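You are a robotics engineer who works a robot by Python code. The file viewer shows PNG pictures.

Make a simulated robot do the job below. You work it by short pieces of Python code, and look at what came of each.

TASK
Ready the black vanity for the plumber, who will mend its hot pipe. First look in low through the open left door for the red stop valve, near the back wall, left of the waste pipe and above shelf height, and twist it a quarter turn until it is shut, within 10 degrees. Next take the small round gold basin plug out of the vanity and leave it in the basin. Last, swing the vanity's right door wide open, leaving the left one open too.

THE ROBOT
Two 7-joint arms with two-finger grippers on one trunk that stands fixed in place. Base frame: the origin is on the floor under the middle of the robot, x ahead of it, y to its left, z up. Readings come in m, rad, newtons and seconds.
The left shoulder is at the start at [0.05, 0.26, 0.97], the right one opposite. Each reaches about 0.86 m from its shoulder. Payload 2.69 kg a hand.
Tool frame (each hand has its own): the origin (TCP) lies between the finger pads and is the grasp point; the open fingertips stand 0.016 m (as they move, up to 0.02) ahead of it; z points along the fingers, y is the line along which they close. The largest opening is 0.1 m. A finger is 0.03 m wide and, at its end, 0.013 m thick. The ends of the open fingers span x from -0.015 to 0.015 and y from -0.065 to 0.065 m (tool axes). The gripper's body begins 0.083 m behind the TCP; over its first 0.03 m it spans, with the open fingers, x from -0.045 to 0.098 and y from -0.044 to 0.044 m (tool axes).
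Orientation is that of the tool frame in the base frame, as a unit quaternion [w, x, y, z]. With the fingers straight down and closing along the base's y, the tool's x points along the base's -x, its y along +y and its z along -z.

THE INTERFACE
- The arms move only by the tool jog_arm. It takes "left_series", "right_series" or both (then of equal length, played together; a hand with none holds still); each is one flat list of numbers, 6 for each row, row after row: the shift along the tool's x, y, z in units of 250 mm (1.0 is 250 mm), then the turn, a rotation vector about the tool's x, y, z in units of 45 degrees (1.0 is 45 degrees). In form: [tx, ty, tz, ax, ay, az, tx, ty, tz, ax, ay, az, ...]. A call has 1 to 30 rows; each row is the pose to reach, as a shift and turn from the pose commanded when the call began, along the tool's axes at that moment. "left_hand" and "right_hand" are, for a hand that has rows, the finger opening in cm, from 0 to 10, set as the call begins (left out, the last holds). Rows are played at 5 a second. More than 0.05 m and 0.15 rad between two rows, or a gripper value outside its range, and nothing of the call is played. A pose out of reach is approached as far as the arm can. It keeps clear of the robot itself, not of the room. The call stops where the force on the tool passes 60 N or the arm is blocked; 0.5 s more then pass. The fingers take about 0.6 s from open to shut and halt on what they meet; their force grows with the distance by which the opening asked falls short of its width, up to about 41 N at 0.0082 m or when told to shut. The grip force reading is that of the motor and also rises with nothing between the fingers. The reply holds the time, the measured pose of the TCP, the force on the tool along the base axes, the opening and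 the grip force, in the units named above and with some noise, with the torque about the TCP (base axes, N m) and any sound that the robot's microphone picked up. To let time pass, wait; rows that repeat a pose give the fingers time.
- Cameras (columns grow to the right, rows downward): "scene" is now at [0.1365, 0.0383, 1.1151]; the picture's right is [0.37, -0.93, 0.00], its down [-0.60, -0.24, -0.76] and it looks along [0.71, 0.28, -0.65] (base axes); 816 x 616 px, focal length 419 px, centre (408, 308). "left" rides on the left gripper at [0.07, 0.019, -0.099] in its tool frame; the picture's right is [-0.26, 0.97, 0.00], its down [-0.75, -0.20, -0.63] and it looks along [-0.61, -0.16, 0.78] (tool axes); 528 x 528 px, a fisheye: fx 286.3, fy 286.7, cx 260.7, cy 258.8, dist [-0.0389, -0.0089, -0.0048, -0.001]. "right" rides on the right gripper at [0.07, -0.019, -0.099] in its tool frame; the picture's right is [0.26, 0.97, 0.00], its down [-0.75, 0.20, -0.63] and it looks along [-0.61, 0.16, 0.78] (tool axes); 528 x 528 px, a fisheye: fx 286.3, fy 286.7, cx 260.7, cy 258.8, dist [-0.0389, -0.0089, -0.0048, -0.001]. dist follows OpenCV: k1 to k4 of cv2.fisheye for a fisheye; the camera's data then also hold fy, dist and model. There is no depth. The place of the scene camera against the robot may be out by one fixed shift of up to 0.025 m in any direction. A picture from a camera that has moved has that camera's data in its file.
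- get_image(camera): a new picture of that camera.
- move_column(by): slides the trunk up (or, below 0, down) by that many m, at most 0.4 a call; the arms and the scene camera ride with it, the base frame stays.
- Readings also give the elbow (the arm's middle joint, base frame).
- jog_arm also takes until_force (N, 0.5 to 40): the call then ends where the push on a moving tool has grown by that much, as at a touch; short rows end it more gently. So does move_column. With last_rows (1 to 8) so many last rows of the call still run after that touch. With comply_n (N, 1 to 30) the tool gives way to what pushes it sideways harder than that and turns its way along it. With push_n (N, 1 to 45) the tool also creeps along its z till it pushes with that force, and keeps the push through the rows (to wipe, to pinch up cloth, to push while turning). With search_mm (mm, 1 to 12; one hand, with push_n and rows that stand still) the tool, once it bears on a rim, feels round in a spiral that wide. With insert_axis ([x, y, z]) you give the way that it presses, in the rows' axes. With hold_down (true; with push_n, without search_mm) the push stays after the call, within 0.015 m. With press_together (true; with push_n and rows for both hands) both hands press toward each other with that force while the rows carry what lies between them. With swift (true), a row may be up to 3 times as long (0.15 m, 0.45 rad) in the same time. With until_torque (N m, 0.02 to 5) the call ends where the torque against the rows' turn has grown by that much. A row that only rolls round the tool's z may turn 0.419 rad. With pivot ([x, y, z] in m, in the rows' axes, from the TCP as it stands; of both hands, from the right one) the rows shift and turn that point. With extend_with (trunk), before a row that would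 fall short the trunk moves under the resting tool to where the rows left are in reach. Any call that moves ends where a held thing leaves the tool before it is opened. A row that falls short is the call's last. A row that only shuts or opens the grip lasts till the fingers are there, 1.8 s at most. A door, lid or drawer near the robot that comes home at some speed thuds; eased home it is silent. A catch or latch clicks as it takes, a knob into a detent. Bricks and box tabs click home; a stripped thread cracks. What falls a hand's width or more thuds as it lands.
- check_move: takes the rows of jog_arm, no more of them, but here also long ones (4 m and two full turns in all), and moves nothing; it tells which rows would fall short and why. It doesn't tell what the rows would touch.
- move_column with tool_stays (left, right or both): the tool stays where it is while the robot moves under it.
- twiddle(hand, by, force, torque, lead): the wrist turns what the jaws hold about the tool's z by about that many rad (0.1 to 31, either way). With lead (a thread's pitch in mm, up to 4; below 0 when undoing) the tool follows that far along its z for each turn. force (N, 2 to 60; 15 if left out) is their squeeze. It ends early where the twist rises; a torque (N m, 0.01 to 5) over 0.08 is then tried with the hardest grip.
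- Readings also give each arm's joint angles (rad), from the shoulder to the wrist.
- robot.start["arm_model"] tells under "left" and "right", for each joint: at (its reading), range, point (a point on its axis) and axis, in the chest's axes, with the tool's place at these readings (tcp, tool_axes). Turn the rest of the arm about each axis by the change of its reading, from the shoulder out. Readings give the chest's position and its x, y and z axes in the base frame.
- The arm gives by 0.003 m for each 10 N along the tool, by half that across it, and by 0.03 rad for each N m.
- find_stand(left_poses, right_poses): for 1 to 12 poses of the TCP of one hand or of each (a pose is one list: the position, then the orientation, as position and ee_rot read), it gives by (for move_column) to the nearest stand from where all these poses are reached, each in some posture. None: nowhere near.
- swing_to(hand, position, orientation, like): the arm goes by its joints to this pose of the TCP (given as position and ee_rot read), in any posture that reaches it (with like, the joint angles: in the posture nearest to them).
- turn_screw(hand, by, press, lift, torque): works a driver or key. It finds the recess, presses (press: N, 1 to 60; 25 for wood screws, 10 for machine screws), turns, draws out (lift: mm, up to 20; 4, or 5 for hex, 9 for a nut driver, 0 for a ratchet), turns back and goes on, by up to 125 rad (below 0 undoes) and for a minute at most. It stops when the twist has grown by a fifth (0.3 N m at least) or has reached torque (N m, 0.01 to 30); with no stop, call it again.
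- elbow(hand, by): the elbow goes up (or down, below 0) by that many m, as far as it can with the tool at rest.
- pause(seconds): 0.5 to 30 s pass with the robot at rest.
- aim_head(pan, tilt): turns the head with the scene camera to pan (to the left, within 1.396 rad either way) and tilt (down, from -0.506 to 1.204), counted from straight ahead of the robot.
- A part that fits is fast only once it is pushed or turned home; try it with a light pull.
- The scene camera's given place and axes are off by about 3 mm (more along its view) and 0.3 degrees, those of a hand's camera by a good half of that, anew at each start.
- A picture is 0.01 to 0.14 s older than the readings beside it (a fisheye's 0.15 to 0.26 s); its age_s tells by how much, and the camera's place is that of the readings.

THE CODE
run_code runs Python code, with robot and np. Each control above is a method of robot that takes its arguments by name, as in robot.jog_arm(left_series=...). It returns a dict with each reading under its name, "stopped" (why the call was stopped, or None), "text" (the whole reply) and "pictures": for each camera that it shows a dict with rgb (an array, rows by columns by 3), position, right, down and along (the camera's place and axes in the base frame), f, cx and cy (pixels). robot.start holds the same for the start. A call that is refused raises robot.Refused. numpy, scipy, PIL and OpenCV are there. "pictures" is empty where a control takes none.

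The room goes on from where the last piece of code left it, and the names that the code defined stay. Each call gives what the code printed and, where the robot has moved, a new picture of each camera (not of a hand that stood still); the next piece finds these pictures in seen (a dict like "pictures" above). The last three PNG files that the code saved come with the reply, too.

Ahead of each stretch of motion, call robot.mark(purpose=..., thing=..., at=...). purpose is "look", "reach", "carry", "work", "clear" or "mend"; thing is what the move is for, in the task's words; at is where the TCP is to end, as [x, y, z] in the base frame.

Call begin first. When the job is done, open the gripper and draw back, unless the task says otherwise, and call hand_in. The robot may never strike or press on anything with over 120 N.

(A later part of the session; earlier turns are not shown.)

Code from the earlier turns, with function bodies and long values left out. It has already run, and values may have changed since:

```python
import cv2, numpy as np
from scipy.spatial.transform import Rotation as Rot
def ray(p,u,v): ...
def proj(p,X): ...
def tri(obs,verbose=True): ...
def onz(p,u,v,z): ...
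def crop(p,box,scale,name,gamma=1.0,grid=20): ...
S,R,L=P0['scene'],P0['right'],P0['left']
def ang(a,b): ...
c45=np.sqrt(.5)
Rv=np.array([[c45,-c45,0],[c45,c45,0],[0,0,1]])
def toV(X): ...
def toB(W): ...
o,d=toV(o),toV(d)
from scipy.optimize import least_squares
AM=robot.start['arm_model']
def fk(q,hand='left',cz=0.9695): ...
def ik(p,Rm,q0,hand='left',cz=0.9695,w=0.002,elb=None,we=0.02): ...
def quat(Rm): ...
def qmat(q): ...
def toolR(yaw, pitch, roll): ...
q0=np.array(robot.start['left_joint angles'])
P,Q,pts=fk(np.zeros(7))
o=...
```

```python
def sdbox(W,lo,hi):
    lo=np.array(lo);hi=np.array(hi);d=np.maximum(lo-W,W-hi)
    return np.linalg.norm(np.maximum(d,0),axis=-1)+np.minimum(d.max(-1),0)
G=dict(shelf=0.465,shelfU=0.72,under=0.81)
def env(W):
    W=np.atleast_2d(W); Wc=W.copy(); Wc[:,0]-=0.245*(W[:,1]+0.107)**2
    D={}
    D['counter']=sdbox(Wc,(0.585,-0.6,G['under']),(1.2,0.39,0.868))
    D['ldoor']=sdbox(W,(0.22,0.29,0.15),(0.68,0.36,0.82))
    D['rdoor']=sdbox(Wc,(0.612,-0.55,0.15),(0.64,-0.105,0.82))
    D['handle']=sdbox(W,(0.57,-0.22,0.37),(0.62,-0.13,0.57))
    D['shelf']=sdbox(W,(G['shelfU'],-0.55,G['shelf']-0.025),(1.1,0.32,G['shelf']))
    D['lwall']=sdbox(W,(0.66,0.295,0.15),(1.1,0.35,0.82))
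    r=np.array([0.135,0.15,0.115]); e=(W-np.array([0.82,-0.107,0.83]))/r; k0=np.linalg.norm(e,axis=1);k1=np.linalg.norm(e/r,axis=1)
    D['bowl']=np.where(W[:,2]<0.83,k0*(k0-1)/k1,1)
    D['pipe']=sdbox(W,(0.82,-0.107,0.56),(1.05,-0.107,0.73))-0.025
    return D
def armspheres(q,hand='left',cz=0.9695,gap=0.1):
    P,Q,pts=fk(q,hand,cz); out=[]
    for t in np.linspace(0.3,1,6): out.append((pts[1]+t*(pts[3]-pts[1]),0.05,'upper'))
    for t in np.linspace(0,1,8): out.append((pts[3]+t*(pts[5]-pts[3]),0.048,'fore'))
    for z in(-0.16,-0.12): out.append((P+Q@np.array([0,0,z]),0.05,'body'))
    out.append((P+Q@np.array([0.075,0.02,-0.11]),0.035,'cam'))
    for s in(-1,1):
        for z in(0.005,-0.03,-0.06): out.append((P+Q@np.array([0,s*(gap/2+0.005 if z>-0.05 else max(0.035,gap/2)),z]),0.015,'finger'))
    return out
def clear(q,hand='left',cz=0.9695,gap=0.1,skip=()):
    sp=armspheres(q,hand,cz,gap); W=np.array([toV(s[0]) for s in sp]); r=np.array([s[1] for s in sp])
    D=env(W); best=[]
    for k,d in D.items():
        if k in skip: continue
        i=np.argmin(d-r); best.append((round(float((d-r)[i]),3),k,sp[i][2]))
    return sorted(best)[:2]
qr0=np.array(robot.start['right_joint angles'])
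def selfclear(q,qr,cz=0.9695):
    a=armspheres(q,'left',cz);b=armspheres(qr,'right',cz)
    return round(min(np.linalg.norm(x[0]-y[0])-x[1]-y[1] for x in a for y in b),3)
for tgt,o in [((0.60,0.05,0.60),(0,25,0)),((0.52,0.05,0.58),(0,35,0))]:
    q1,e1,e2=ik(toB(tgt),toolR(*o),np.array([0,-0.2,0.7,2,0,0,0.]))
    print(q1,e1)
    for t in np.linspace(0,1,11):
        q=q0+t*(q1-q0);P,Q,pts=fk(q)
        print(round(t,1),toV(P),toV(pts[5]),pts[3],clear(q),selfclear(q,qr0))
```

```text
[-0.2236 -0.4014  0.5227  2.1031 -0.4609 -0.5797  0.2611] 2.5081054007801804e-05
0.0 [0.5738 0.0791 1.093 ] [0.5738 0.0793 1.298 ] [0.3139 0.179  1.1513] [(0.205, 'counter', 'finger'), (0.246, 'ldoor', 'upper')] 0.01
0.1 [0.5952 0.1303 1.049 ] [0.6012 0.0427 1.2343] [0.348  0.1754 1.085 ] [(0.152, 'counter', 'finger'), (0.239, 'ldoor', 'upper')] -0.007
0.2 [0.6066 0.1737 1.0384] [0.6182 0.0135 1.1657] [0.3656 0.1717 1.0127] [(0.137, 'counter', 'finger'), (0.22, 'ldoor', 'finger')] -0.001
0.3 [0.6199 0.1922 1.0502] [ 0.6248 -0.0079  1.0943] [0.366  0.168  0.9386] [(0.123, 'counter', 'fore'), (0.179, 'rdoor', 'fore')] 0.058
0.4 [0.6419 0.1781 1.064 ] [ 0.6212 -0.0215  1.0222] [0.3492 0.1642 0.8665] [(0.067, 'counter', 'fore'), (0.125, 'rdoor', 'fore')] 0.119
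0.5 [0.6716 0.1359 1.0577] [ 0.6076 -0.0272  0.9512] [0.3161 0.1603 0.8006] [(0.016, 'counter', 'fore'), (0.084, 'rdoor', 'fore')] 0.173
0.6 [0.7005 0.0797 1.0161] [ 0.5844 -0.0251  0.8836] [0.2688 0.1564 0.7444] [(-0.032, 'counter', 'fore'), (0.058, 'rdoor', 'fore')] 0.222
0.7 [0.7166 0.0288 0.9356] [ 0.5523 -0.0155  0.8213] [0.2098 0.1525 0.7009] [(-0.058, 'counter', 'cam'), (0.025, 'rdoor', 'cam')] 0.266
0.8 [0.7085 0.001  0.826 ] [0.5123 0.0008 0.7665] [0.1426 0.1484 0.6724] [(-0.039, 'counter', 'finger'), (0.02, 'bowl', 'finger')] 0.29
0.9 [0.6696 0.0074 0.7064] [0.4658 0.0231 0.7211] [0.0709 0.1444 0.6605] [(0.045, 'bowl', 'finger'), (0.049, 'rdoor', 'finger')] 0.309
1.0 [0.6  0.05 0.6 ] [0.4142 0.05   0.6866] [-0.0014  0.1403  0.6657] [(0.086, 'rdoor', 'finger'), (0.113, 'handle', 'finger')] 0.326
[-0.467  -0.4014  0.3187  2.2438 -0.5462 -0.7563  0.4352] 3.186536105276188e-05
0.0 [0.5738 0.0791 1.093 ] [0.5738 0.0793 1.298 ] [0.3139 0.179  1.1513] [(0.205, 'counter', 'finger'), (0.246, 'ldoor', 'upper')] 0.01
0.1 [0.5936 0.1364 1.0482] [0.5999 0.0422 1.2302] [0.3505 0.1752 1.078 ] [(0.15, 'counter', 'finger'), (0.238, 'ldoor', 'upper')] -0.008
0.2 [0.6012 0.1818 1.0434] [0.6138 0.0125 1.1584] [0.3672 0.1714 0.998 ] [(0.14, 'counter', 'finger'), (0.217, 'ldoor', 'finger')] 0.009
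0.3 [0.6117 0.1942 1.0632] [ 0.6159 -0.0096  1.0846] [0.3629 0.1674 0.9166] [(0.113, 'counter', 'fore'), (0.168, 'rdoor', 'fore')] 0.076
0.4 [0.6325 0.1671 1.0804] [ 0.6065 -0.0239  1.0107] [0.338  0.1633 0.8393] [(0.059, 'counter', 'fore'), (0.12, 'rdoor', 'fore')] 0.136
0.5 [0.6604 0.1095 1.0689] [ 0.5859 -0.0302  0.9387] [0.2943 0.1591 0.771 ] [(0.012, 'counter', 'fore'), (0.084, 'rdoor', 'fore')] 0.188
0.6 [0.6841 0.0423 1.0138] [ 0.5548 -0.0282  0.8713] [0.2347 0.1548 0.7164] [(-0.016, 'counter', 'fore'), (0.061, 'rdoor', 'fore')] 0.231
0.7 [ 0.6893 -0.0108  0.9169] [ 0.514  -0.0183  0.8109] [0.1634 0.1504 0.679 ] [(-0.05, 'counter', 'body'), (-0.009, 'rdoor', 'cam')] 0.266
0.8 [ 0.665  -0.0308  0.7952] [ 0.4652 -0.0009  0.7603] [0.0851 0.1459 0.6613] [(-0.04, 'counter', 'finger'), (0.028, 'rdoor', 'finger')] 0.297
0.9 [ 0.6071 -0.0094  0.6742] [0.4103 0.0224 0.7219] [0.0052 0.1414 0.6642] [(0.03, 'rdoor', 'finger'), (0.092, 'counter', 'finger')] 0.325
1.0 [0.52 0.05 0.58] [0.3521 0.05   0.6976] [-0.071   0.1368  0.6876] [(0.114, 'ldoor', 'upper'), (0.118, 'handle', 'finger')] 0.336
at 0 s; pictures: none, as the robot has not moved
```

```python
from scipy.interpolate import CubicSpline, PchipInterpolator
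from scipy.spatial.transform import RotationSpline, Slerp
CMD={'left':(np.array(robot.start['left_position']),qmat(robot.start['left_ee_rot'])),'right':(np.array(robot.start['right_position']),qmat(robot.start['right_ee_rot']))}
def rows_from(poses,hand='left',base=None):
    p0,R0=base or CMD[hand]; out=[]; pp,Rp=p0,R0; mx=[0,0]
    for p,Rm in poses:
        out+=list(R0.T@(p-p0)/0.25)+list(Rot.from_matrix(R0.T@Rm).as_rotvec()/(np.pi/4))
        mx=[max(mx[0],np.linalg.norm(p-pp)),max(mx[1],Rot.from_matrix(Rp.T@Rm).magnitude())]; pp,Rp=p,Rm
    print('rows',len(poses),'max step',np.round(mx,3))
    return [float(x) for x in out]
def path(way,n,hand='left',ease=0.6,base=None):
    way=[base or CMD[hand]]+list(way)
    Ps=np.array([w[0] for w in way]); Rs=Rot.from_matrix([w[1] for w in way])
    d=np.maximum(np.linalg.norm(np.diff(Ps,axis=0),axis=1),0.3*(Rs[:-1].inv()*Rs[1:]).magnitude())+1e-6
    s=np.r_[0,np.cumsum(d)]/d.sum()
    fp=PchipInterpolator(s,Ps); rv=(Rs[0].inv()*Rs).as_rotvec(); fr=PchipInterpolator(s,rv)
    t=np.arange(1,n+1)/n; t=(1-ease)*t+ease*(0.5-0.5*np.cos(np.pi*t))
    return [(fp(x),(Rs[0]*Rot.from_rotvec(fr(x))).as_matrix()) for x in t]
def sim(poses,q,hand='left',cz=0.9695,gap=0.1,every=1,skip=()):
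    for i,(p,Rm) in enumerate(poses):
        q,e1,e2=ik(p,Rm,q,hand,cz)
        if i%every==0 or i==len(poses)-1:
            pts=fk(q,hand,cz)[2]
            print(i,np.round(toV(p),3),'q',np.round(q,2),'e',round(e1,3),'elb',np.round(toV(pts[3]),2),clear(q,hand,cz,gap,skip),selfclear(q,qr0,cz) if hand=='left' else '')
    return q
def W(pos,yaw,pitch,roll): return (toB(pos),toolR(yaw,pitch,roll))
poses=path([W((0.495,0.04,0.93),-32,88,0),W((0.49,0.03,0.78),-18,80,0),W((0.55,0.04,0.66),-6,52,0),W((0.63,0.05,0.615),0,20,0)],22)
q1=sim(poses,q0)
rows=rows_from(poses)
r=robot.check_move(left_series=rows); print(r)
```

```text
0 [0.564 0.075 1.082] q [ 2.13 -0.34  1.24  1.63  0.95  1.99  1.64] e 0.0 elb [ 0.34 -0.1   1.14] [(0.194, 'counter', 'finger'), (0.247, 'ldoor', 'upper')] 0.0
1 [0.553 0.07  1.066] q [ 2.11 -0.39  1.24  1.71  0.95  1.98  1.64] e 0.0 elb [ 0.33 -0.12  1.13] [(0.179, 'counter', 'finger'), (0.247, 'ldoor', 'upper')] -0.01
2 [0.54  0.064 1.048] q [ 2.01 -0.4   1.16  1.79  1.    2.01  1.6 ] e 0.006 elb [ 0.34 -0.13  1.11] [(0.16, 'counter', 'finger'), (0.245, 'ldoor', 'upper')] -0.012
3 [0.527 0.058 1.025] q [ 1.94 -0.4   1.13  1.86  1.04  2.01  1.58] e 0.02 elb [ 0.34 -0.13  1.09] [(0.138, 'counter', 'finger'), (0.242, 'ldoor', 'upper')] -0.023
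4 [0.514 0.051 1.   ] q [ 1.86 -0.4   1.09  1.95  1.08  2.01  1.56] e 0.032 elb [ 0.35 -0.14  1.07] [(0.114, 'counter', 'finger'), (0.228, 'ldoor', 'finger')] -0.028
5 [0.503 0.045 0.97 ] q [ 1.77 -0.4   1.07  2.03  1.14  2.01  1.54] e 0.043 elb [ 0.35 -0.15  1.04] [(0.088, 'counter', 'finger'), (0.204, 'ldoor', 'finger')] -0.032
6 [0.496 0.041 0.938] q [ 1.67 -0.4   1.07  2.11  1.21  2.01  1.55] e 0.05 elb [ 0.36 -0.15  1.01] [(0.063, 'counter', 'finger'), (0.181, 'ldoor', 'finger')] -0.015
7 [0.493 0.038 0.902] q [ 1.57 -0.4   1.08  2.18  1.32  2.01  1.58] e 0.055 elb [ 0.36 -0.15  0.98] [(0.042, 'counter', 'finger'), (0.161, 'ldoor', 'finger')] 0.013
8 [0.491 0.035 0.862] q [ 1.46 -0.4   1.11  2.25  1.45  2.01  1.64] e 0.06 elb [ 0.36 -0.15  0.94] [(0.037, 'counter', 'finger'), (0.145, 'ldoor', 'finger')] 0.047
9 [0.49  0.032 0.821] q [ 1.34 -0.4   1.14  2.3   1.62  2.01  1.72] e 0.066 elb [ 0.36 -0.15  0.91] [(0.038, 'counter', 'finger'), (0.138, 'ldoor', 'finger')] 0.084
10 [0.49  0.03  0.783] q [ 1.21 -0.4   1.18  2.33  1.82  2.01  1.82] e 0.072 elb [ 0.35 -0.14  0.87] [(0.037, 'counter', 'body'), (0.127, 'ldoor', 'cam')] 0.121
11 [0.496 0.03  0.747] q [ 0.29 -0.4   0.53  2.46  2.54  2.01  2.73] e 0.041 elb [ 0.21 -0.01  0.68] [(0.071, 'counter', 'body'), (0.121, 'rdoor', 'finger')] 0.211
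12 [0.511 0.033 0.712] q [ 0.29 -0.4   0.57  2.48  2.6   2.01  2.77] e 0.005 elb [ 0.21 -0.01  0.68] [(0.072, 'counter', 'body'), (0.122, 'rdoor', 'finger')] 0.221
13 [0.53  0.037 0.683] q [ 0.14 -0.4   0.56  2.46  2.73  1.78  2.91] e 0.0 elb [0.18 0.02 0.67] [(0.071, 'counter', 'body'), (0.11, 'rdoor', 'finger')] 0.244
14 [0.547 0.04  0.662] q [ 0.02 -0.4   0.56  2.42  2.81  1.53  3.  ] e 0.002 elb [0.15 0.05 0.66] [(0.075, 'counter', 'body'), (0.099, 'rdoor', 'finger')] 0.268
15 [0.562 0.042 0.649] q [-0.01 -0.4   0.59  2.36  2.86  1.36  3.  ] e 0.008 elb [0.14 0.06 0.66] [(0.074, 'counter', 'body'), (0.092, 'rdoor', 'finger')] 0.289
16 [0.577 0.044 0.637] q [-0.02 -0.4   0.61  2.3   2.86  1.2   3.  ] e 0.015 elb [0.14 0.06 0.66] [(0.073, 'counter', 'body'), (0.087, 'rdoor', 'finger')] 0.305
17 [0.59  0.045 0.628] q [-0.02 -0.4   0.63  2.23  2.86  1.04  3.  ] e 0.021 elb [0.14 0.06 0.66] [(0.076, 'counter', 'body'), (0.085, 'rdoor', 'finger')] 0.312
18 [0.603 0.047 0.621] q [-0.02 -0.4   0.65  2.17  2.86  0.9   3.  ] e 0.024 elb [0.14 0.06 0.66] [(0.082, 'counter', 'body'), (0.086, 'rdoor', 'finger')] 0.312
19 [0.614 0.048 0.618] q [-0.01 -0.4   0.67  2.11  2.86  0.77  3.  ] e 0.026 elb [0.14 0.06 0.66] [(0.087, 'rdoor', 'finger'), (0.089, 'counter', 'body')] 0.311
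20 [0.623 0.049 0.616] q [-0.   -0.4   0.69  2.06  2.86  0.65  3.  ] e 0.028 elb [0.15 0.06 0.66] [(0.088, 'rdoor', 'finger'), (0.095, 'counter', 'body')] 0.31
21 [0.63  0.05  0.615] q [ 0.01 -0.4   0.71  2.02  2.86  0.57  3.  ] e 0.028 elb [0.15 0.05 0.66] [(0.088, 'rdoor', 'finger'), (0.1, 'counter', 'body')] 0.31
rows 22 max step [0.041 0.148]
{'stopped': None, 'text': "left hand would fall short: row 5, 6, 7, 8, 9, 10, 11, 12, 13, 14, 15, 16, 17, 18, 19, 20, 21, 22 (row 5: the arm would meet the robot's body; short by 0.03 m and 0.035 rad; another posture of the arm reaches the last pose; with extend_with the robot looks for a place from which the rows are in reach)", 'left hand would fall short': "row 5, 6, 7, 8, 9, 10, 11, 12, 13, 14, 15, 16, 17, 18, 19, 20, 21, 22 (row 5: the arm would meet the robot's body; short by 0.03 m and 0.035 rad; another posture of the arm reaches the last pose; with extend_with the robot looks for a place from which the rows are in reach)", 'pictures': {}}
at 0 s; pictures: scene
```

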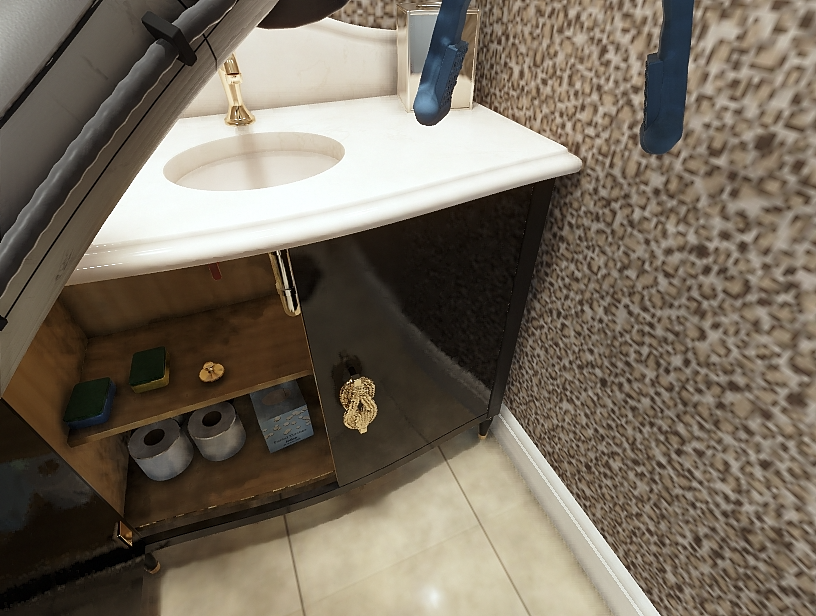

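```python
import time
def rodr(a,t):
    K=np.array([[0,-a[2],a[1]],[a[2],0,-a[0]],[-a[1],a[0],0]])
    return np.eye(3)+np.sin(t)[:,None,None]*K+(1-np.cos(t))[:,None,None]*(K@K)
def fkb(qs,hand='left',cz=0.9695):
    m=AM[hand]; n=len(qs); Rr=np.tile(np.eye(3),(n,1,1)); t=np.zeros((n,3)); pts=[]
    for i in range(7):
        p=np.array(m['point'][i]); a=np.array(m['axis'][i]); a=a/np.linalg.norm(a)
        pts.append(Rr@p+t)
        Ri=rodr(a,qs[:,i]-m['at'][i]); ti=p-Ri@p
        t=np.einsum('nij,nj->ni',Rr,ti)+t; Rr=Rr@Ri
    off=np.array([0,0,cz])
    return Rr@np.array(m['tcp'])+t+off, Rr@np.array(m['tool_axes']).T, np.stack(pts,1)+off
def sphb(qs,hand='left',cz=0.9695,gap=0.1):
    P,Q,pts=fkb(qs,hand,cz); C=[];r=[];nm=[]
    def add(c,rr,n): C.append(c);r.append(rr);nm.append(n)
    for t in np.linspace(0.3,1,6): add(pts[:,1]+t*(pts[:,3]-pts[:,1]),0.05,'upper')
    for t in np.linspace(0,1,8): add(pts[:,3]+t*(pts[:,5]-pts[:,3]),0.048,'fore')
    for z in(-0.16,-0.12): add(P+Q@np.array([0,0,z]),0.05,'body')
    add(P+Q@np.array([0.075,0.02 if hand=='left' else -0.02,-0.11]),0.035,'cam')
    for s in(-1,1):
        for z in(0.005,-0.03,-0.06): add(P+Q@np.array([0,s*(gap/2+0.005 if z>-0.05 else max(0.035,gap/2)),z]),0.015,'finger')
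    return np.stack(C,1),np.array(r),nm,P,Q
CR,rR,_,_,_=sphb(qr0[None],'right')
def metrics(qs,cz=0.9695,gap=0.1):
    C,r,nm,P,Q=sphb(qs,'left',cz,gap); n,k,_=C.shape
    D=env(C.reshape(-1,3)@Rv); e=np.min([d for d in D.values()],0).reshape(n,k)-r
    s=(np.linalg.norm(C[:,:,None]-(CR[0]+[0,0,cz-0.9695])[None,None],axis=-1)-r[None,:,None]-rR[None,None]).min((1,2))
    b=(sdbox(C,(-0.15,-0.11,0.2),(0.13,0.11,cz+0.22))-r).min(1)
    return e.min(1),s,b,P,Q
from scipy.optimize import minimize
ts=np.linspace(0,1,25); rg=np.array(AM['left']['range'])
valve_g=toB((0.97,0.02,0.61))
def cost(q1,verbose=False):
    qs=q0+ts[:,None]*(q1-q0); e,s,b,P,Q=metrics(qs)
    Wt=toV(P[-1]); 
    cam=P[-1]+Q[-1]@np.array([0.07,0.019,-0.099]); d=valve_g-cam; d/=np.linalg.norm(d)
    va=np.arccos(d@(Q[-1]@np.array([-0.61,-0.16,0.78]))/1.003)
    ro=Rot.from_matrix(Q[-1].T@toolR(0,15,0)).magnitude()
    c=200*np.sum(np.maximum(0.05-e,0)**2)+200*np.sum(np.maximum(0.015-s,0)**2)+200*np.sum(np.maximum(0.03-b,0)**2)
    c+=np.sum((Wt-np.array([0.6,0.05,0.61]))**2)+0.02*ro**2
    if verbose: print(np.round(q1,2),Wt,'env',e.min().round(3),'self',s.min().round(3),s[0].round(3),'body',b.min().round(3),'view',np.degrees(va).round(),'rot',np.degrees(ro).round(),'cam',toV(cam),'c',round(c,4))
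    return c
rng=np.random.default_rng(0);t0=time.time();sols=[]
for i in range(8):
    s0=np.array([-0.3,0,0.2,2,-0.5,-0.5,0.4])+rng.normal(0,0.5,7); s0=np.clip(s0,rg[:,0]+.1,rg[:,1]-.1)
    res=minimize(cost,s0,method='L-BFGS-B',bounds=list(zip(rg[:,0]+.08,rg[:,1]-.08)),options=dict(maxiter=80)); sols.append((res.fun,res.x)); cost(res.x,True)
print(time.time()-t0)
```

```text
[ 0.12  0.38 -0.94  2.43 -0.98 -1.93  1.14] [ 0.4199 -0.1054  0.7498] env 0.049 self 0.017 0.025 body 0.03 view 37.0 rot 12.0 cam [ 0.307  -0.0695  0.7177] c 0.0773
[ 0.51  0.65 -1.57  1.86 -0.33 -1.93  2.38] [ 0.4645 -0.0656  0.5199] env 0.049 self 0.019 0.025 body 0.07 view 8.0 rot 18.0 cam [ 0.3431 -0.0645  0.5024] c 0.0424
[ 1.08  1.45 -1.51  2.43 -2.32  1.65 -1.39] [0.5196 0.0752 0.6823] env 0.049 self 0.014 0.025 body 0.07 view 15.0 rot 52.0 cam [0.4148 0.0837 0.7456] c 0.0288
[ 0.85  1.7  -0.61  2.43  0.76 -1.54  1.45] [0.6397 0.055  0.9339] env 0.048 self 0.025 0.025 body 0.07 view 43.0 rot 15.0 cam [0.5213 0.0847 0.9216] c 0.1085
[ 0.51  0.65 -1.57  1.86 -0.33 -1.93  2.38] [ 0.4645 -0.0656  0.52  ] env 0.049 self 0.019 0.025 body 0.07 view 8.0 rot 18.0 cam [ 0.343  -0.0644  0.5024] c 0.0424
[ 0.51  0.66 -1.67  1.87 -0.47 -1.93  2.2 ] [ 0.4514 -0.0639  0.5228] env 0.049 self 0.017 0.025 body 0.051 view 19.0 rot 9.0 cam [ 0.335  -0.0356  0.4961] c 0.0438
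[ 0.8   1.81 -1.51  2.43 -0.24 -0.3   2.77] [ 0.5064 -0.0136  0.7166] env 0.047 self 0.015 0.025 body 0.07 view 32.0 rot 73.0 cam [0.4125 0.0625 0.7379] c 0.0598
[ 0.03  0.3  -0.75  2.43 -1.38 -1.93  0.51] [ 0.4569 -0.0358  0.8039] env 0.049 self 0.014 0.025 body 0.047 view 40.0 rot 25.0 cam [ 0.3449 -0.0102  0.7607] c 0.0697
17.431806325912476
at 0 s; pictures: none, as the robot has not moved
```

```python
def bez(ctrl,t):
    from math import comb
    n=len(ctrl)-1
    return sum(comb(n,i)*(t**i*(1-t)**(n-i))[:,None]*ctrl[i] for i in range(n+1))
pT,RT=W((0.63,0.05,0.615),0,20,0)
qT,_,_=ik(pT,RT,np.array([-0.2,0.0,0.3,2,-0.6,-0.7,0.6]));print(qT,toV(fk(qT)[2][3]))
ts=np.linspace(0,1,31)
def cost2(x,verbose=False):
    ctrl=[q0]+list(x.reshape(-1,7))+[qT]; qs=bez(ctrl,ts); e,s,b,P,Q=metrics(qs)
    dR=Rot.from_matrix(np.einsum('nji,njk->nik',Q[:-1],Q[1:])).magnitude(); dP=np.linalg.norm(np.diff(P,axis=0),axis=1)
    c=300*np.sum(np.maximum(0.055-e,0)**2)+300*np.sum(np.maximum(0.024-s,0)**2)+300*np.sum(np.maximum(0.04-b,0)**2)
    c+=10*np.sum(np.maximum(rg[:,0]+.1-qs,0)[1:]**2+np.maximum(qs-rg[:,1]+.08,0)[1:]**2)
    c+=30*(np.sum(dP**2)+0.06*np.sum(dR**2)+0.005*np.sum(np.diff(qs,axis=0)**2))
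    if verbose:
        print('len',dP.sum(),'rot',dR.sum(),'env',e.min(),'self',s.min(),'body',b.min(),c)
        if verbose>1:
            for i in range(0,31,2): print(np.round(qs[i],2),np.round(toV(P[i]),3),'z',np.round(toV(Q[i][:,2]),2),'x',np.round(toV(Q[i][:,0]),2),'elb',np.round(toV(fk(qs[i])[2][3]),2),e[i].round(3))
    return c
sols=[];t0=time.time()
for i in range(4):
    x0=np.array([[1.3,0.2,0.0,2.0,0.5,1.2,1.4],[0.2,0.3,-0.6,2.0,0,-0.5,1.0]]).ravel()+rng.normal(0,0.3,14)*(i>0)
    res=minimize(cost2,x0,method='L-BFGS-B',options=dict(maxiter=100)); sols.append((res.fun,res.x)); cost2(res.x,1)
xb=min(sols,key=lambda s:s[0])[1]; cost2(xb,2); print(time.time()-t0)
```

```text
[-0.2788 -0.1192  0.3564  2.0501 -0.6638 -0.6622  0.6896] [0.1451 0.1769 0.6486]
len 0.6546411821718344 rot 5.288033058327645 env 0.052639028794409515 self 0.016429478395460745 body 0.0389135988462298 2.4340277643934805
len 0.6544931199461212 rot 5.28971551825985 env 0.05257125338656718 self 0.01640339081681398 body 0.03890354399459697 2.434001426129158
len 0.6551518386768564 rot 5.28878517119701 env 0.05257362324962048 self 0.016401752539890832 body 0.038918462098366385 2.434006276103297
len 0.6547953560993273 rot 5.288480780200699 env 0.05255615629892947 self 0.016418622778685846 body 0.038924701435708725 2.434002899465583
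len 0.6544931199461212 rot 5.28971551825985 env 0.05257125338656718 self 0.01640339081681398 body 0.03890354399459697 2.434001426129158
[ 2.15 -0.3   1.24  1.57  0.95  2.01  1.64] [0.574 0.079 1.093] z [-0. -0. -1.] x [-0.71  0.71 -0.  ] elb [ 0.35 -0.1   1.15] 0.205
[ 1.85 -0.22  0.92  1.7   0.92  1.94  1.27] [0.562 0.148 1.072] z [-0.    0.31 -0.95] x [-0.67  0.7   0.23] elb [ 0.4  -0.11  1.07] 0.188
[ 1.53 -0.16  0.66  1.82  0.9   1.86  0.97] [0.541 0.172 1.06 ] z [-0.06  0.62 -0.78] x [-0.57  0.62  0.54] elb [ 0.42 -0.11  0.97] 0.141
[ 1.2  -0.12  0.48  1.93  0.88  1.79  0.75] [0.525 0.169 1.043] z [-0.1   0.85 -0.51] x [-0.39  0.44  0.81] elb [ 0.42 -0.09  0.87] 0.104
[ 0.87 -0.1   0.35  2.03  0.86  1.71  0.59] [0.512 0.158 1.017] z [-0.11  0.98 -0.19] x [-0.17  0.17  0.97] elb [ 0.39 -0.06  0.77] 0.085
[ 0.55 -0.1   0.28  2.11  0.84  1.62  0.49] [0.5   0.15  0.985] z [-0.06  0.99  0.12] x [ 0.05 -0.11  0.99] elb [ 0.33 -0.    0.7 ] 0.066
[ 0.25 -0.11  0.24  2.18  0.8   1.51  0.43] [0.488 0.148 0.956] z [0.03 0.92 0.39] x [ 0.25 -0.39  0.89] elb [0.27 0.06 0.66] 0.057
[-0.02 -0.13  0.24  2.23  0.75  1.39  0.41] [0.479 0.148 0.932] z [0.16 0.77 0.61] x [ 0.39 -0.62  0.68] elb [0.2  0.11 0.64] 0.055
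[-0.26 -0.15  0.26  2.27  0.68  1.25  0.43] [0.474 0.145 0.912] z [0.31 0.57 0.76] x [ 0.46 -0.79  0.41] elb [0.14 0.16 0.65] 0.063
[-0.46 -0.17  0.3   2.29  0.59  1.08  0.46] [0.477 0.136 0.89 ] z [0.48 0.33 0.81] x [ 0.46 -0.89  0.09] elb [0.09 0.2  0.67] 0.066
[-0.6  -0.19  0.34  2.3   0.47  0.88  0.51] [0.487 0.119 0.858] z [0.65 0.07 0.76] x [ 0.38 -0.9  -0.24] elb [0.06 0.23 0.69] 0.058
[-0.69 -0.21  0.39  2.28  0.32  0.65  0.57] [0.503 0.1   0.81 ] z [ 0.79 -0.15  0.59] x [ 0.24 -0.81 -0.53] elb [0.04 0.24 0.71] 0.054
[-0.71 -0.21  0.42  2.25  0.14  0.39  0.62] [0.522 0.082 0.746] z [ 0.89 -0.3   0.34] x [ 0.06 -0.65 -0.75] elb [0.04 0.25 0.71] 0.055
[-0.65 -0.2   0.43  2.21 -0.08  0.08  0.67] [0.545 0.07  0.678] z [ 0.94 -0.33  0.04] x [-0.12 -0.44 -0.89] elb [0.05 0.24 0.7 ] 0.055
[-0.51 -0.17  0.41  2.14 -0.35 -0.27  0.69] [0.58  0.06  0.623] z [ 0.95 -0.23 -0.21] x [-0.26 -0.21 -0.94] elb [0.08 0.22 0.68] 0.068
[-0.28 -0.12  0.36  2.05 -0.66 -0.66  0.69] [0.63  0.05  0.615] z [ 0.94 -0.   -0.34] x [-0.34  0.   -0.94] elb [0.15 0.18 0.65] 0.082
14.079325199127197
at 0 s; pictures: none, as the robot has not moved
```

```python
def make_cost(pT,RT,mode):
    def c2(x,verbose=False):
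        X=list(x.reshape(-1,7))
        if mode=='bez': qs=bez([q0]+X,ts)
        else: qs=np.vstack([q0+np.linspace(0,1,19)[:,None]*(X[0]-q0),X[0]+np.linspace(0,1,13)[1:,None]*(X[1]-X[0])])
        e,s,b,P,Q=metrics(qs)
        dR=Rot.from_matrix(np.einsum('nji,njk->nik',Q[:-1],Q[1:])).magnitude(); dP=np.linalg.norm(np.diff(P,axis=0),axis=1)
        c=300*np.sum(np.maximum(0.055-e,0)**2)+300*np.sum(np.maximum(0.024-s,0)**2)+300*np.sum(np.maximum(0.04-b,0)**2)
        c+=10*np.sum(np.maximum(rg[:,0]+.1-qs,0)[1:]**2+np.maximum(qs-rg[:,1]+.08,0)[1:]**2)
        c+=30*(np.sum(dP**2)+0.06*np.sum(dR**2)+0.005*np.sum(np.diff(qs,axis=0)**2))
        c+=300*np.sum((P[-1]-pT)**2)+10*Rot.from_matrix(Q[-1].T@RT).magnitude()**2
        if verbose:
            print('len',dP.sum().round(3),'rot',dR.sum().round(2),'env',e.min().round(3),'self',s.min().round(3),'body',b.min().round(3),round(c,3))
            if verbose>1:
                for i in range(0,31,3): print(np.round(qs[i],2),np.round(toV(P[i]),3),'z',np.round(toV(Q[i][:,2]),2),'x',np.round(toV(Q[i][:,0]),2),'elb',np.round(toV(fk(qs[i])[2][3]),2),e[i].round(3))
            return qs
        return c
    return c2
t0=time.time();SOL={}
for nm,roll,x0 in [('below+',0,[[1.3,0.2,0.0,2.0,1.2,1.9,0.5],[0.2,0.6,-0.6,2.2,2,1.7,-1.0],[-0.3,0.3,-0.1,2.1,2.3,1.0,-1.5]]),
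                   ('above+',180,[[1.3,0.2,0.0,2.0,1.2,1.9,1.5],[0.2,0.3,-0.6,2.2,2,1.7,1.0],[-0.3,0,0.3,2.1,2.4,0.7,0.8]]),
                   ('left+',-90,[[1.3,0.2,0.0,2.0,1.2,1.9,1.0],[0.2,0.3,-0.6,2.2,2,1.7,0.0],[-0.3,0,0.3,2.1,2.4,0.7,-0.8]]),
                   ('r90',90,[[1.3,0.2,0.0,2.0,1.2,1.9,1.0],[0.2,0.3,-0.6,2.2,2,1.7,0.0],[-0.3,0,0.3,2.1,2.4,0.7,-0.8]])]:
    f=make_cost(*W((0.63,0.05,0.615),0,15 if roll==0 else 0,roll),'bez')
    res=minimize(f,np.array(x0).ravel(),method='L-BFGS-B',options=dict(maxiter=120)); print(nm); SOL[nm]=f(res.x,2)
print(time.time()-t0)
```

```text
below+
len 1.052 rot 5.83 env -0.03 self 0.025 body 0.07 10.913
[ 2.15 -0.3   1.24  1.57  0.95  2.01  1.64] [0.574 0.079 1.093] z [-0. -0. -1.] x [-0.71  0.71 -0.  ] elb [ 0.35 -0.1   1.15] 0.205
[ 2.14 -0.19  0.93  1.84  1.    1.87  1.27] [0.533 0.2   1.107] z [ 0.26  0.04 -0.96] x [-0.74  0.65 -0.17] elb [ 0.38 -0.07  1.16] 0.23
[ 2.01 -0.09  0.65  2.03  1.1   1.78  0.9 ] [0.495 0.257 1.114] z [ 0.43  0.26 -0.86] x [-0.68  0.72 -0.12] elb [ 0.41 -0.07  1.12] 0.235
[ 1.8  -0.02  0.42  2.16  1.25  1.71  0.51] [0.483 0.267 1.136] z [ 0.51  0.54 -0.67] x [-0.57  0.8   0.21] elb [ 0.44 -0.08  1.06] 0.19
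[1.52 0.02 0.24 2.22 1.42 1.64 0.13] [0.502 0.233 1.163] z [ 0.57  0.73 -0.37] x [-0.34  0.62  0.71] elb [ 0.46 -0.08  0.97] 0.111
[ 1.19  0.05  0.11  2.24  1.61  1.57 -0.26] [0.551 0.159 1.162] z [ 0.67  0.74 -0.07] x [0.03 0.08 1.  ] elb [ 0.45 -0.06  0.87] 0.082
[ 0.84  0.06  0.03  2.23  1.79  1.48 -0.65] [0.611 0.067 1.101] z [0.81 0.58 0.09] x [ 0.33 -0.58  0.75] elb [ 0.42 -0.02  0.76] 0.113
[ 0.48  0.05  0.01  2.19  1.96  1.34 -1.03] [ 0.654 -0.006  0.978] z [0.93 0.36 0.07] x [ 0.35 -0.93  0.09] elb [0.35 0.04 0.69] 0.038
[ 0.14  0.03  0.05  2.13  2.11  1.15 -1.4 ] [ 0.664 -0.03   0.824] z [ 0.98  0.17 -0.07] x [ 0.11 -0.84 -0.54] elb [0.27 0.11 0.65] -0.013
[-0.16 -0.    0.15  2.07  2.21  0.88 -1.77] [ 0.645 -0.001  0.688] z [ 0.98  0.05 -0.2 ] x [-0.16 -0.46 -0.87] elb [0.2  0.17 0.64] 0.039
[-0.4  -0.04  0.31  2.01  2.25  0.52 -2.12] [0.619 0.065 0.606] z [ 0.97 -0.05 -0.23] x [-0.23  0.   -0.97] elb [0.14 0.22 0.66] 0.051
above+
len 0.741 rot 3.2 env -0.022 self 0.022 body 0.041 4.824
[ 2.15 -0.3   1.24  1.57  0.95  2.01  1.64] [0.574 0.079 1.093] z [-0. -0. -1.] x [-0.71  0.71 -0.  ] elb [ 0.35 -0.1   1.15] 0.205
[ 2.01 -0.23  0.98  1.74  1.04  1.92  1.41] [0.569 0.148 1.091] z [ 0.18  0.11 -0.98] x [-0.73  0.68 -0.06] elb [ 0.38 -0.1   1.12] 0.202
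[ 1.81 -0.19  0.72  1.92  1.09  1.84  1.22] [0.543 0.184 1.092] z [ 0.29  0.33 -0.9 ] x [-0.76  0.66  0.  ] elb [ 0.41 -0.11  1.06] 0.199
[ 1.56 -0.18  0.47  2.09  1.13  1.78  1.09] [0.515 0.188 1.091] z [ 0.35  0.57 -0.74] x [-0.77  0.63  0.13] elb [ 0.42 -0.12  0.98] 0.156
[ 1.28 -0.18  0.25  2.23  1.14  1.71  1.01] [0.494 0.17  1.081] z [ 0.39  0.76 -0.52] x [-0.76  0.59  0.28] elb [ 0.41 -0.11  0.89] 0.131
[ 0.97 -0.18  0.07  2.35  1.16  1.63  0.98] [0.484 0.144 1.061] z [ 0.45  0.85 -0.27] x [-0.72  0.53  0.45] elb [ 0.37 -0.09  0.8 ] 0.159
[ 0.66 -0.19 -0.05  2.41  1.18  1.52  1.01] [0.487 0.116 1.036] z [ 0.53  0.85 -0.03] x [-0.66  0.44  0.61] elb [ 0.33 -0.05  0.73] 0.164
[ 0.36 -0.19 -0.11  2.4   1.22  1.36  1.1 ] [0.506 0.08  1.001] z [0.64 0.75 0.19] x [-0.59  0.31  0.75] elb [0.27 0.01 0.67] 0.137
[ 0.08 -0.16 -0.09  2.32  1.28  1.16  1.24] [0.542 0.034 0.937] z [0.77 0.54 0.33] x [-0.49  0.18  0.85] elb [0.21 0.08 0.65] 0.07
[-0.17 -0.11  0.03  2.14  1.38  0.89  1.44] [0.59  0.002 0.809] z [0.92 0.24 0.3 ] x [-0.32  0.06  0.95] elb [0.17 0.15 0.64] -0.022
[-0.36 -0.02  0.25  1.85  1.53  0.55  1.7 ] [0.626 0.056 0.609] z [ 1.    0.01 -0.01] x [ 0.01 -0.    1.  ] elb [0.15 0.22 0.65] 0.054
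left+
len 1.046 rot 4.42 env -0.023 self 0.022 body 0.037 8.918
[ 2.15 -0.3   1.24  1.57  0.95  2.01  1.64] [0.574 0.079 1.093] z [-0. -0. -1.] x [-0.71  0.71 -0.  ] elb [ 0.35 -0.1   1.15] 0.205
[ 2.37 -0.22  1.19  1.93  0.86  1.87  1.07] [0.501 0.188 1.07 ] z [ 0.13 -0.25 -0.96] x [-0.56  0.78 -0.28] elb [ 0.34 -0.05  1.21] 0.191
[ 2.38 -0.18  1.04  2.14  0.83  1.8   0.62] [0.451 0.224 1.04 ] z [ 0.23 -0.27 -0.94] x [-0.38  0.86 -0.34] elb [ 0.34 -0.04  1.21] 0.192
[ 2.22 -0.17  0.83  2.23  0.86  1.78  0.27] [0.432 0.24  1.039] z [ 0.31 -0.08 -0.95] x [-0.22  0.96 -0.16] elb [ 0.37 -0.06  1.18] 0.195
[ 1.93 -0.18  0.6   2.22  0.94  1.77  0.02] [0.44  0.236 1.07 ] z [ 0.34  0.27 -0.9 ] x [-0.07  0.96  0.26] elb [ 0.4 -0.1  1.1] 0.217
[ 1.54 -0.2   0.36  2.15  1.05  1.75 -0.15] [0.48  0.188 1.104] z [ 0.36  0.63 -0.69] x [0.16 0.68 0.71] elb [ 0.41 -0.12  0.98] 0.16
[ 1.11 -0.22  0.15  2.04  1.18  1.69 -0.24] [0.543 0.092 1.085] z [ 0.45  0.83 -0.34] x [0.44 0.13 0.89] elb [ 0.38 -0.11  0.84] 0.146
[ 0.66 -0.22  0.01  1.94  1.32  1.58 -0.26] [ 0.598 -0.009  0.976] z [ 0.64  0.77 -0.05] x [ 0.59 -0.44  0.68] elb [ 0.32 -0.05  0.73] 0.053
[ 0.23 -0.19 -0.05  1.86  1.46  1.37 -0.22] [ 0.615 -0.054  0.807] z [0.84 0.55 0.02] x [ 0.51 -0.8   0.3 ] elb [0.24 0.04 0.66] -0.023
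[-0.13 -0.13  0.02  1.84  1.59  1.04 -0.13] [ 0.606 -0.022  0.657] z [ 0.96  0.29 -0.05] x [ 0.29 -0.95  0.06] elb [0.17 0.13 0.64] 0.055
[-0.38 -0.01  0.23  1.92  1.69  0.57  0.  ] [0.621 0.056 0.617] z [ 1.    0.01 -0.05] x [ 0.01 -1.    0.03] elb [0.15 0.22 0.66] 0.051
r90
len 0.753 rot 5.35 env 0.053 self 0.021 body 0.04 2.699
[ 2.15 -0.3   1.24  1.57  0.95  2.01  1.64] [0.574 0.079 1.093] z [-0. -0. -1.] x [-0.71  0.71 -0.  ] elb [ 0.35 -0.1   1.15] 0.205
[ 1.92 -0.22  1.08  1.72  0.68  1.93  0.9 ] [0.528 0.169 1.053] z [-0.25  0.29 -0.92] x [-0.36  0.86  0.37] elb [ 0.4  -0.1   1.09] 0.162
[ 1.58 -0.16  0.89  1.87  0.5   1.85  0.29] [0.471 0.201 1.04 ] z [-0.51  0.52 -0.69] x [0.05 0.82 0.58] elb [ 0.43 -0.11  0.98] 0.148
[ 1.17 -0.13  0.68  2.01  0.39  1.78 -0.23] [0.429 0.188 1.035] z [-0.65  0.68 -0.34] x [0.43 0.7  0.58] elb [ 0.42 -0.09  0.85] 0.092
[ 0.73 -0.12  0.48  2.12  0.35  1.7  -0.66] [0.408 0.159 1.02 ] z [-0.62  0.78  0.08] x [0.74 0.55 0.4 ] elb [ 0.36 -0.04  0.74] 0.068
[ 0.3  -0.12  0.31  2.21  0.37  1.59 -1.03] [0.405 0.134 0.993] z [-0.41  0.77  0.49] x [0.9  0.44 0.04] elb [0.28 0.04 0.66] 0.053
[-0.08 -0.14  0.18  2.25  0.44  1.45 -1.37] [0.421 0.115 0.953] z [-0.03  0.65  0.76] x [ 0.81  0.46 -0.36] elb [0.19 0.12 0.64] 0.086
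[-0.37 -0.16  0.1   2.24  0.57  1.27 -1.68] [0.453 0.097 0.892] z [0.4  0.45 0.8 ] x [ 0.5   0.62 -0.6 ] elb [0.11 0.18 0.66] 0.084
[-0.52 -0.18  0.1   2.18  0.73  1.04 -2.  ] [0.493 0.082 0.803] z [0.75 0.26 0.61] x [ 0.16  0.82 -0.54] elb [0.08 0.21 0.68] 0.054
[-0.51 -0.2   0.2   2.04  0.92  0.74 -2.35] [0.544 0.069 0.7  ] z [0.94 0.11 0.32] x [-0.02  0.96 -0.27] elb [0.08 0.21 0.68] 0.071
[-0.29 -0.2   0.4   1.83  1.14  0.37 -2.75] [0.628 0.051 0.616] z [ 1.   -0.    0.05] x [ 0.    1.   -0.02] elb [0.12 0.16 0.65] 0.093
38.013378620147705
at 0 s; pictures: none, as the robot has not moved
```

```python
from scipy.interpolate import BSpline
def bmat(nc,n):
    k=3; kn=np.r_[np.zeros(k),np.linspace(0,1,nc-k+1),np.ones(k)]
    return BSpline(kn,np.eye(nc),k)(np.linspace(0,1,n))
def optpath(qa,pT,RT,init,nc=8,n=41,cz=0.9695,gap=0.1,margin=0.055,wr=0.25,show=True,met=None,nfev=60):
    met=met or metrics
    B=bmat(nc,n); init=np.array(init,float)
    x0=np.array([np.interp(np.linspace(0,1,nc),np.linspace(0,1,len(init)),init[:,j]) for j in range(7)]).T[1:].ravel()
    def resb(X):
        m=len(X); ctrl=np.concatenate([np.tile(qa,(m,1,1)),X.reshape(m,-1,7)],1); qs=np.einsum('nc,mcj->mnj',B,ctrl)
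        e,s,b,P,Q=met(qs.reshape(-1,7),cz,gap); e=e.reshape(m,n);s=s.reshape(m,n);b=b.reshape(m,n);P=P.reshape(m,n,3);Q=Q.reshape(m,n,9)
        r=[25*np.maximum(margin-e,0),17*np.maximum(0.024-s,0),17*np.maximum(0.04-b,0),
           3*(np.maximum(rg[:,0]+.1-qs,0)+np.maximum(qs-rg[:,1]+.1,0))[:,2:].reshape(m,-1),
           6.3*np.diff(P,axis=1).reshape(m,-1),6.3*wr/1.414*np.diff(Q,axis=1).reshape(m,-1),6.3*0.07*np.diff(qs,axis=1).reshape(m,-1),
           40*(P[:,-1]-pT),8*(Q[:,-1]-RT.ravel())]
        return np.concatenate(r,1),qs,e,s,b,P,Q
    def f(x): return resb(x[None])[0][0]
    def J(x):
        X=np.vstack([x,x+1e-5*np.eye(len(x))]); r=resb(X)[0]; return ((r[1:]-r[0])/1e-5).T
    sol=least_squares(f,x0,J,max_nfev=nfev)
    _,qs,e,s,b,P,Q=resb(sol.x[None]); qs=qs[0];P=P[0];Q=Q[0].reshape(n,3,3);e=e[0]
    dR=Rot.from_matrix(np.einsum('nji,njk->nik',Q[:-1],Q[1:])).magnitude(); dP=np.linalg.norm(np.diff(P,axis=0),axis=1)
    print('len',dP.sum().round(3),'rot',dR.sum().round(2),'env',e.min().round(3),'self',s.min().round(3),'body',b.min().round(3),round(2*sol.cost,3))
    if show:
        for i in range(0,n,4): print(np.round(qs[i],2),np.round(toV(P[i]),3),'z',np.round(toV(Q[i][:,2]),2),'x',np.round(toV(Q[i][:,0]),2),'elb',np.round(toV(fk(qs[i],cz=cz)[2][3]),2),e[i].round(3))
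    return qs
t0=time.time()
pT,RT=W((0.63,0.05,0.615),0,20,0)
qb=bez([q0]+list(xb.reshape(-1,7))+[qT],ts)
QA=optpath(q0,pT,RT,qb)
QB=optpath(q0,pT,RT,[q0,[1.5,-0.15,0.5,2.0,1.2,1.85,1.2],[0.6,-0.1,0,2.3,1.9,1.9,1.0],[-0.1,0,-0.2,2.2,1.8,1.9,0.5],[-0.5,0,0,2.0,1.5,1.0,-0.8],[-0.4,0,0.3,2.05,2.3,0.7,-2.3]])
QC=optpath(q0,pT,RT,[q0,[1.5,-0.15,0.5,2.0,1.2,1.85,1.2],[0.6,-0.1,0,2.3,1.9,1.9,1.9],[-0.1,0,-0.2,2.2,2.3,1.9,2.5],[-0.5,0,0,2.0,2.6,1.0,2.8],[-0.4,0,0.3,2.05,2.8,0.7,2.9]])
print(time.time()-t0)
```

```text
len 0.611 rot 5.12 env 0.054 self 0.022 body 0.04 2.201
[ 2.15 -0.3   1.24  1.57  0.95  2.01  1.64] [0.574 0.079 1.093] z [-0. -0. -1.] x [-0.71  0.71 -0.  ] elb [ 0.35 -0.1   1.15] 0.205
[ 1.86 -0.21  1.11  1.57  0.8   1.9   1.24] [0.586 0.141 1.044] z [-0.18  0.39 -0.9 ] x [-0.5   0.75  0.43] elb [ 0.4  -0.11  1.07] 0.16
[ 1.32 -0.21  0.74  1.73  0.81  1.9   0.82] [0.556 0.138 1.003] z [-0.26  0.75 -0.61] x [-0.21  0.58  0.79] elb [ 0.41 -0.12  0.9 ] 0.109
[ 0.76 -0.21  0.39  1.97  0.83  1.81  0.52] [0.513 0.127 0.957] z [-0.15  0.97 -0.19] x [0.09 0.21 0.97] elb [ 0.34 -0.06  0.75] 0.065
[ 0.26 -0.19  0.17  2.14  0.82  1.66  0.38] [0.48  0.124 0.918] z [0.07 0.97 0.23] x [ 0.33 -0.24  0.91] elb [0.25 0.03 0.66] 0.055
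[-0.13 -0.19  0.11  2.16  0.79  1.48  0.36] [0.477 0.116 0.872] z [0.32 0.77 0.54] x [ 0.49 -0.63  0.61] elb [0.16 0.12 0.65] 0.058
[-0.38 -0.19  0.19  2.09  0.7   1.23  0.39] [0.496 0.11  0.814] z [0.57 0.46 0.68] x [ 0.5  -0.85  0.15] elb [0.1  0.18 0.66] 0.056
[-0.5  -0.2   0.34  2.03  0.54  0.89  0.4 ] [0.533 0.106 0.758] z [0.78 0.11 0.61] x [ 0.39 -0.85 -0.34] elb [0.08 0.2  0.68] 0.069
[-0.5  -0.21  0.48  2.03  0.27  0.45  0.43] [0.574 0.093 0.705] z [ 0.92 -0.15  0.35] x [ 0.18 -0.65 -0.74] elb [0.08 0.2  0.68] 0.063
[-0.41 -0.21  0.53  2.08 -0.12 -0.06  0.5 ] [0.609 0.075 0.66 ] z [ 0.98 -0.21 -0.01] x [-0.08 -0.33 -0.94] elb [0.1  0.19 0.67] 0.079
[-0.24 -0.21  0.43  2.05 -0.61 -0.6   0.55] [0.63  0.05  0.615] z [ 0.94 -0.   -0.34] x [-0.34 -0.   -0.94] elb [0.13 0.15 0.65] 0.085
len 0.613 rot 4.98 env 0.054 self 0.022 body 0.04 2.151
[ 2.15 -0.3   1.24  1.57  0.95  2.01  1.64] [0.574 0.079 1.093] z [-0. -0. -1.] x [-0.71  0.71 -0.  ] elb [ 0.35 -0.1   1.15] 0.205
[ 1.96 -0.22  1.21  1.56  0.79  1.9   1.16] [0.586 0.136 1.047] z [-0.17  0.3  -0.94] x [-0.4   0.85  0.34] elb [ 0.39 -0.1   1.1 ] 0.157
[ 1.5  -0.21  0.87  1.68  0.83  1.91  0.61] [0.568 0.143 1.01 ] z [-0.25  0.61 -0.75] x [0.   0.77 0.63] elb [ 0.41 -0.12  0.96] 0.113
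[ 1.03 -0.23  0.52  1.92  0.9   1.85  0.13] [0.531 0.133 0.974] z [-0.14  0.86 -0.48] x [0.4  0.49 0.77] elb [ 0.38 -0.1   0.82] 0.068
[ 0.59 -0.24  0.22  2.17  0.98  1.77 -0.23] [0.494 0.126 0.939] z [ 0.09  0.97 -0.21] x [0.7  0.09 0.71] elb [ 0.31 -0.04  0.71] 0.057
[ 0.19 -0.18 -0.02  2.3   1.09  1.72 -0.46] [0.477 0.115 0.895] z [0.36 0.93 0.  ] x [ 0.83 -0.32  0.45] elb [0.23 0.05 0.65] 0.054
[-0.15 -0.11 -0.16  2.34  1.21  1.63 -0.61] [0.477 0.1   0.841] z [0.61 0.78 0.12] x [ 0.78 -0.62  0.04] elb [0.17 0.14 0.64] 0.081
[-0.39 -0.05 -0.15  2.31  1.37  1.43 -0.77] [0.494 0.088 0.779] z [0.82 0.56 0.13] x [ 0.56 -0.72 -0.41] elb [0.13 0.21 0.66] 0.068
[-0.49 -0.03 -0.05  2.25  1.59  1.15 -1.06] [0.528 0.077 0.713] z [0.94 0.34 0.02] x [ 0.23 -0.61 -0.76] elb [0.11 0.24 0.67] 0.059
[-0.44 -0.03  0.11  2.17  1.94  0.89 -1.58] [0.578 0.062 0.664] z [ 0.98  0.15 -0.15] x [-0.09 -0.35 -0.93] elb [0.13 0.23 0.66] 0.056
[-0.31 -0.03  0.29  2.05  2.43  0.73 -2.32] [0.63  0.05  0.615] z [ 0.94  0.   -0.34] x [-0.34 -0.   -0.94] elb [0.16 0.21 0.65] 0.055
len 0.622 rot 2.3 env 0.054 self 0.022 body -0.009 3.172
[ 2.15 -0.3   1.24  1.57  0.95  2.01  1.64] [0.574 0.079 1.093] z [-0. -0. -1.] x [-0.71  0.71 -0.  ] elb [ 0.35 -0.1   1.15] 0.205
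[ 1.96 -0.22  1.12  1.75  1.07  1.89  1.56] [0.589 0.136 1.036] z [ 0.06  0.07 -1.  ] x [-0.8   0.6  -0.01] elb [ 0.39 -0.1   1.1 ] 0.147
[ 1.63 -0.2   0.91  1.99  1.25  1.91  1.52] [0.572 0.153 0.982] z [ 0.14  0.19 -0.97] x [-0.87  0.49 -0.03] elb [ 0.41 -0.12  1.  ] 0.093
[ 1.29 -0.26  0.77  2.21  1.39  1.89  1.63] [0.549 0.153 0.924] z [ 0.2   0.36 -0.91] x [-0.92  0.4  -0.05] elb [ 0.39 -0.12  0.89] 0.056
[ 0.93 -0.31  0.67  2.36  1.55  1.87  1.87] [0.531 0.156 0.865] z [ 0.25  0.48 -0.84] x [-0.95  0.3  -0.11] elb [ 0.34 -0.1   0.79] 0.054
[ 0.56 -0.27  0.57  2.42  1.79  1.91  2.18] [0.53  0.157 0.806] z [ 0.31  0.54 -0.78] x [-0.94  0.26 -0.2 ] elb [ 0.3  -0.04  0.71] 0.057
[ 0.22 -0.22  0.5   2.42  2.1   1.86  2.52] [0.54  0.155 0.744] z [ 0.42  0.54 -0.73] x [-0.9   0.31 -0.29] elb [0.24 0.04 0.66] 0.055
[-0.02 -0.21  0.48  2.39  2.39  1.6   2.8 ] [0.563 0.14  0.691] z [ 0.6   0.41 -0.69] x [-0.8   0.4  -0.45] elb [0.18 0.1  0.64] 0.059
[-0.11 -0.19  0.5   2.3   2.61  1.31  2.9 ] [0.598 0.115 0.659] z [ 0.73  0.24 -0.63] x [-0.66  0.45 -0.6 ] elb [0.17 0.13 0.64] 0.062
[-0.07 -0.14  0.54  2.15  2.72  1.12  2.83] [0.648 0.098 0.645] z [ 0.81  0.14 -0.57] x [-0.55  0.54 -0.64] elb [0.19 0.13 0.64] 0.055
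[-0.11 -0.37  0.63  2.05  2.87  0.52  3.17] [0.638 0.056 0.617] z [ 0.93 -0.03 -0.35] x [-0.35  0.03 -0.93] elb [0.13 0.09 0.66] 0.09
13.281516551971436
at 0 s; pictures: none, as the robot has not moved
```

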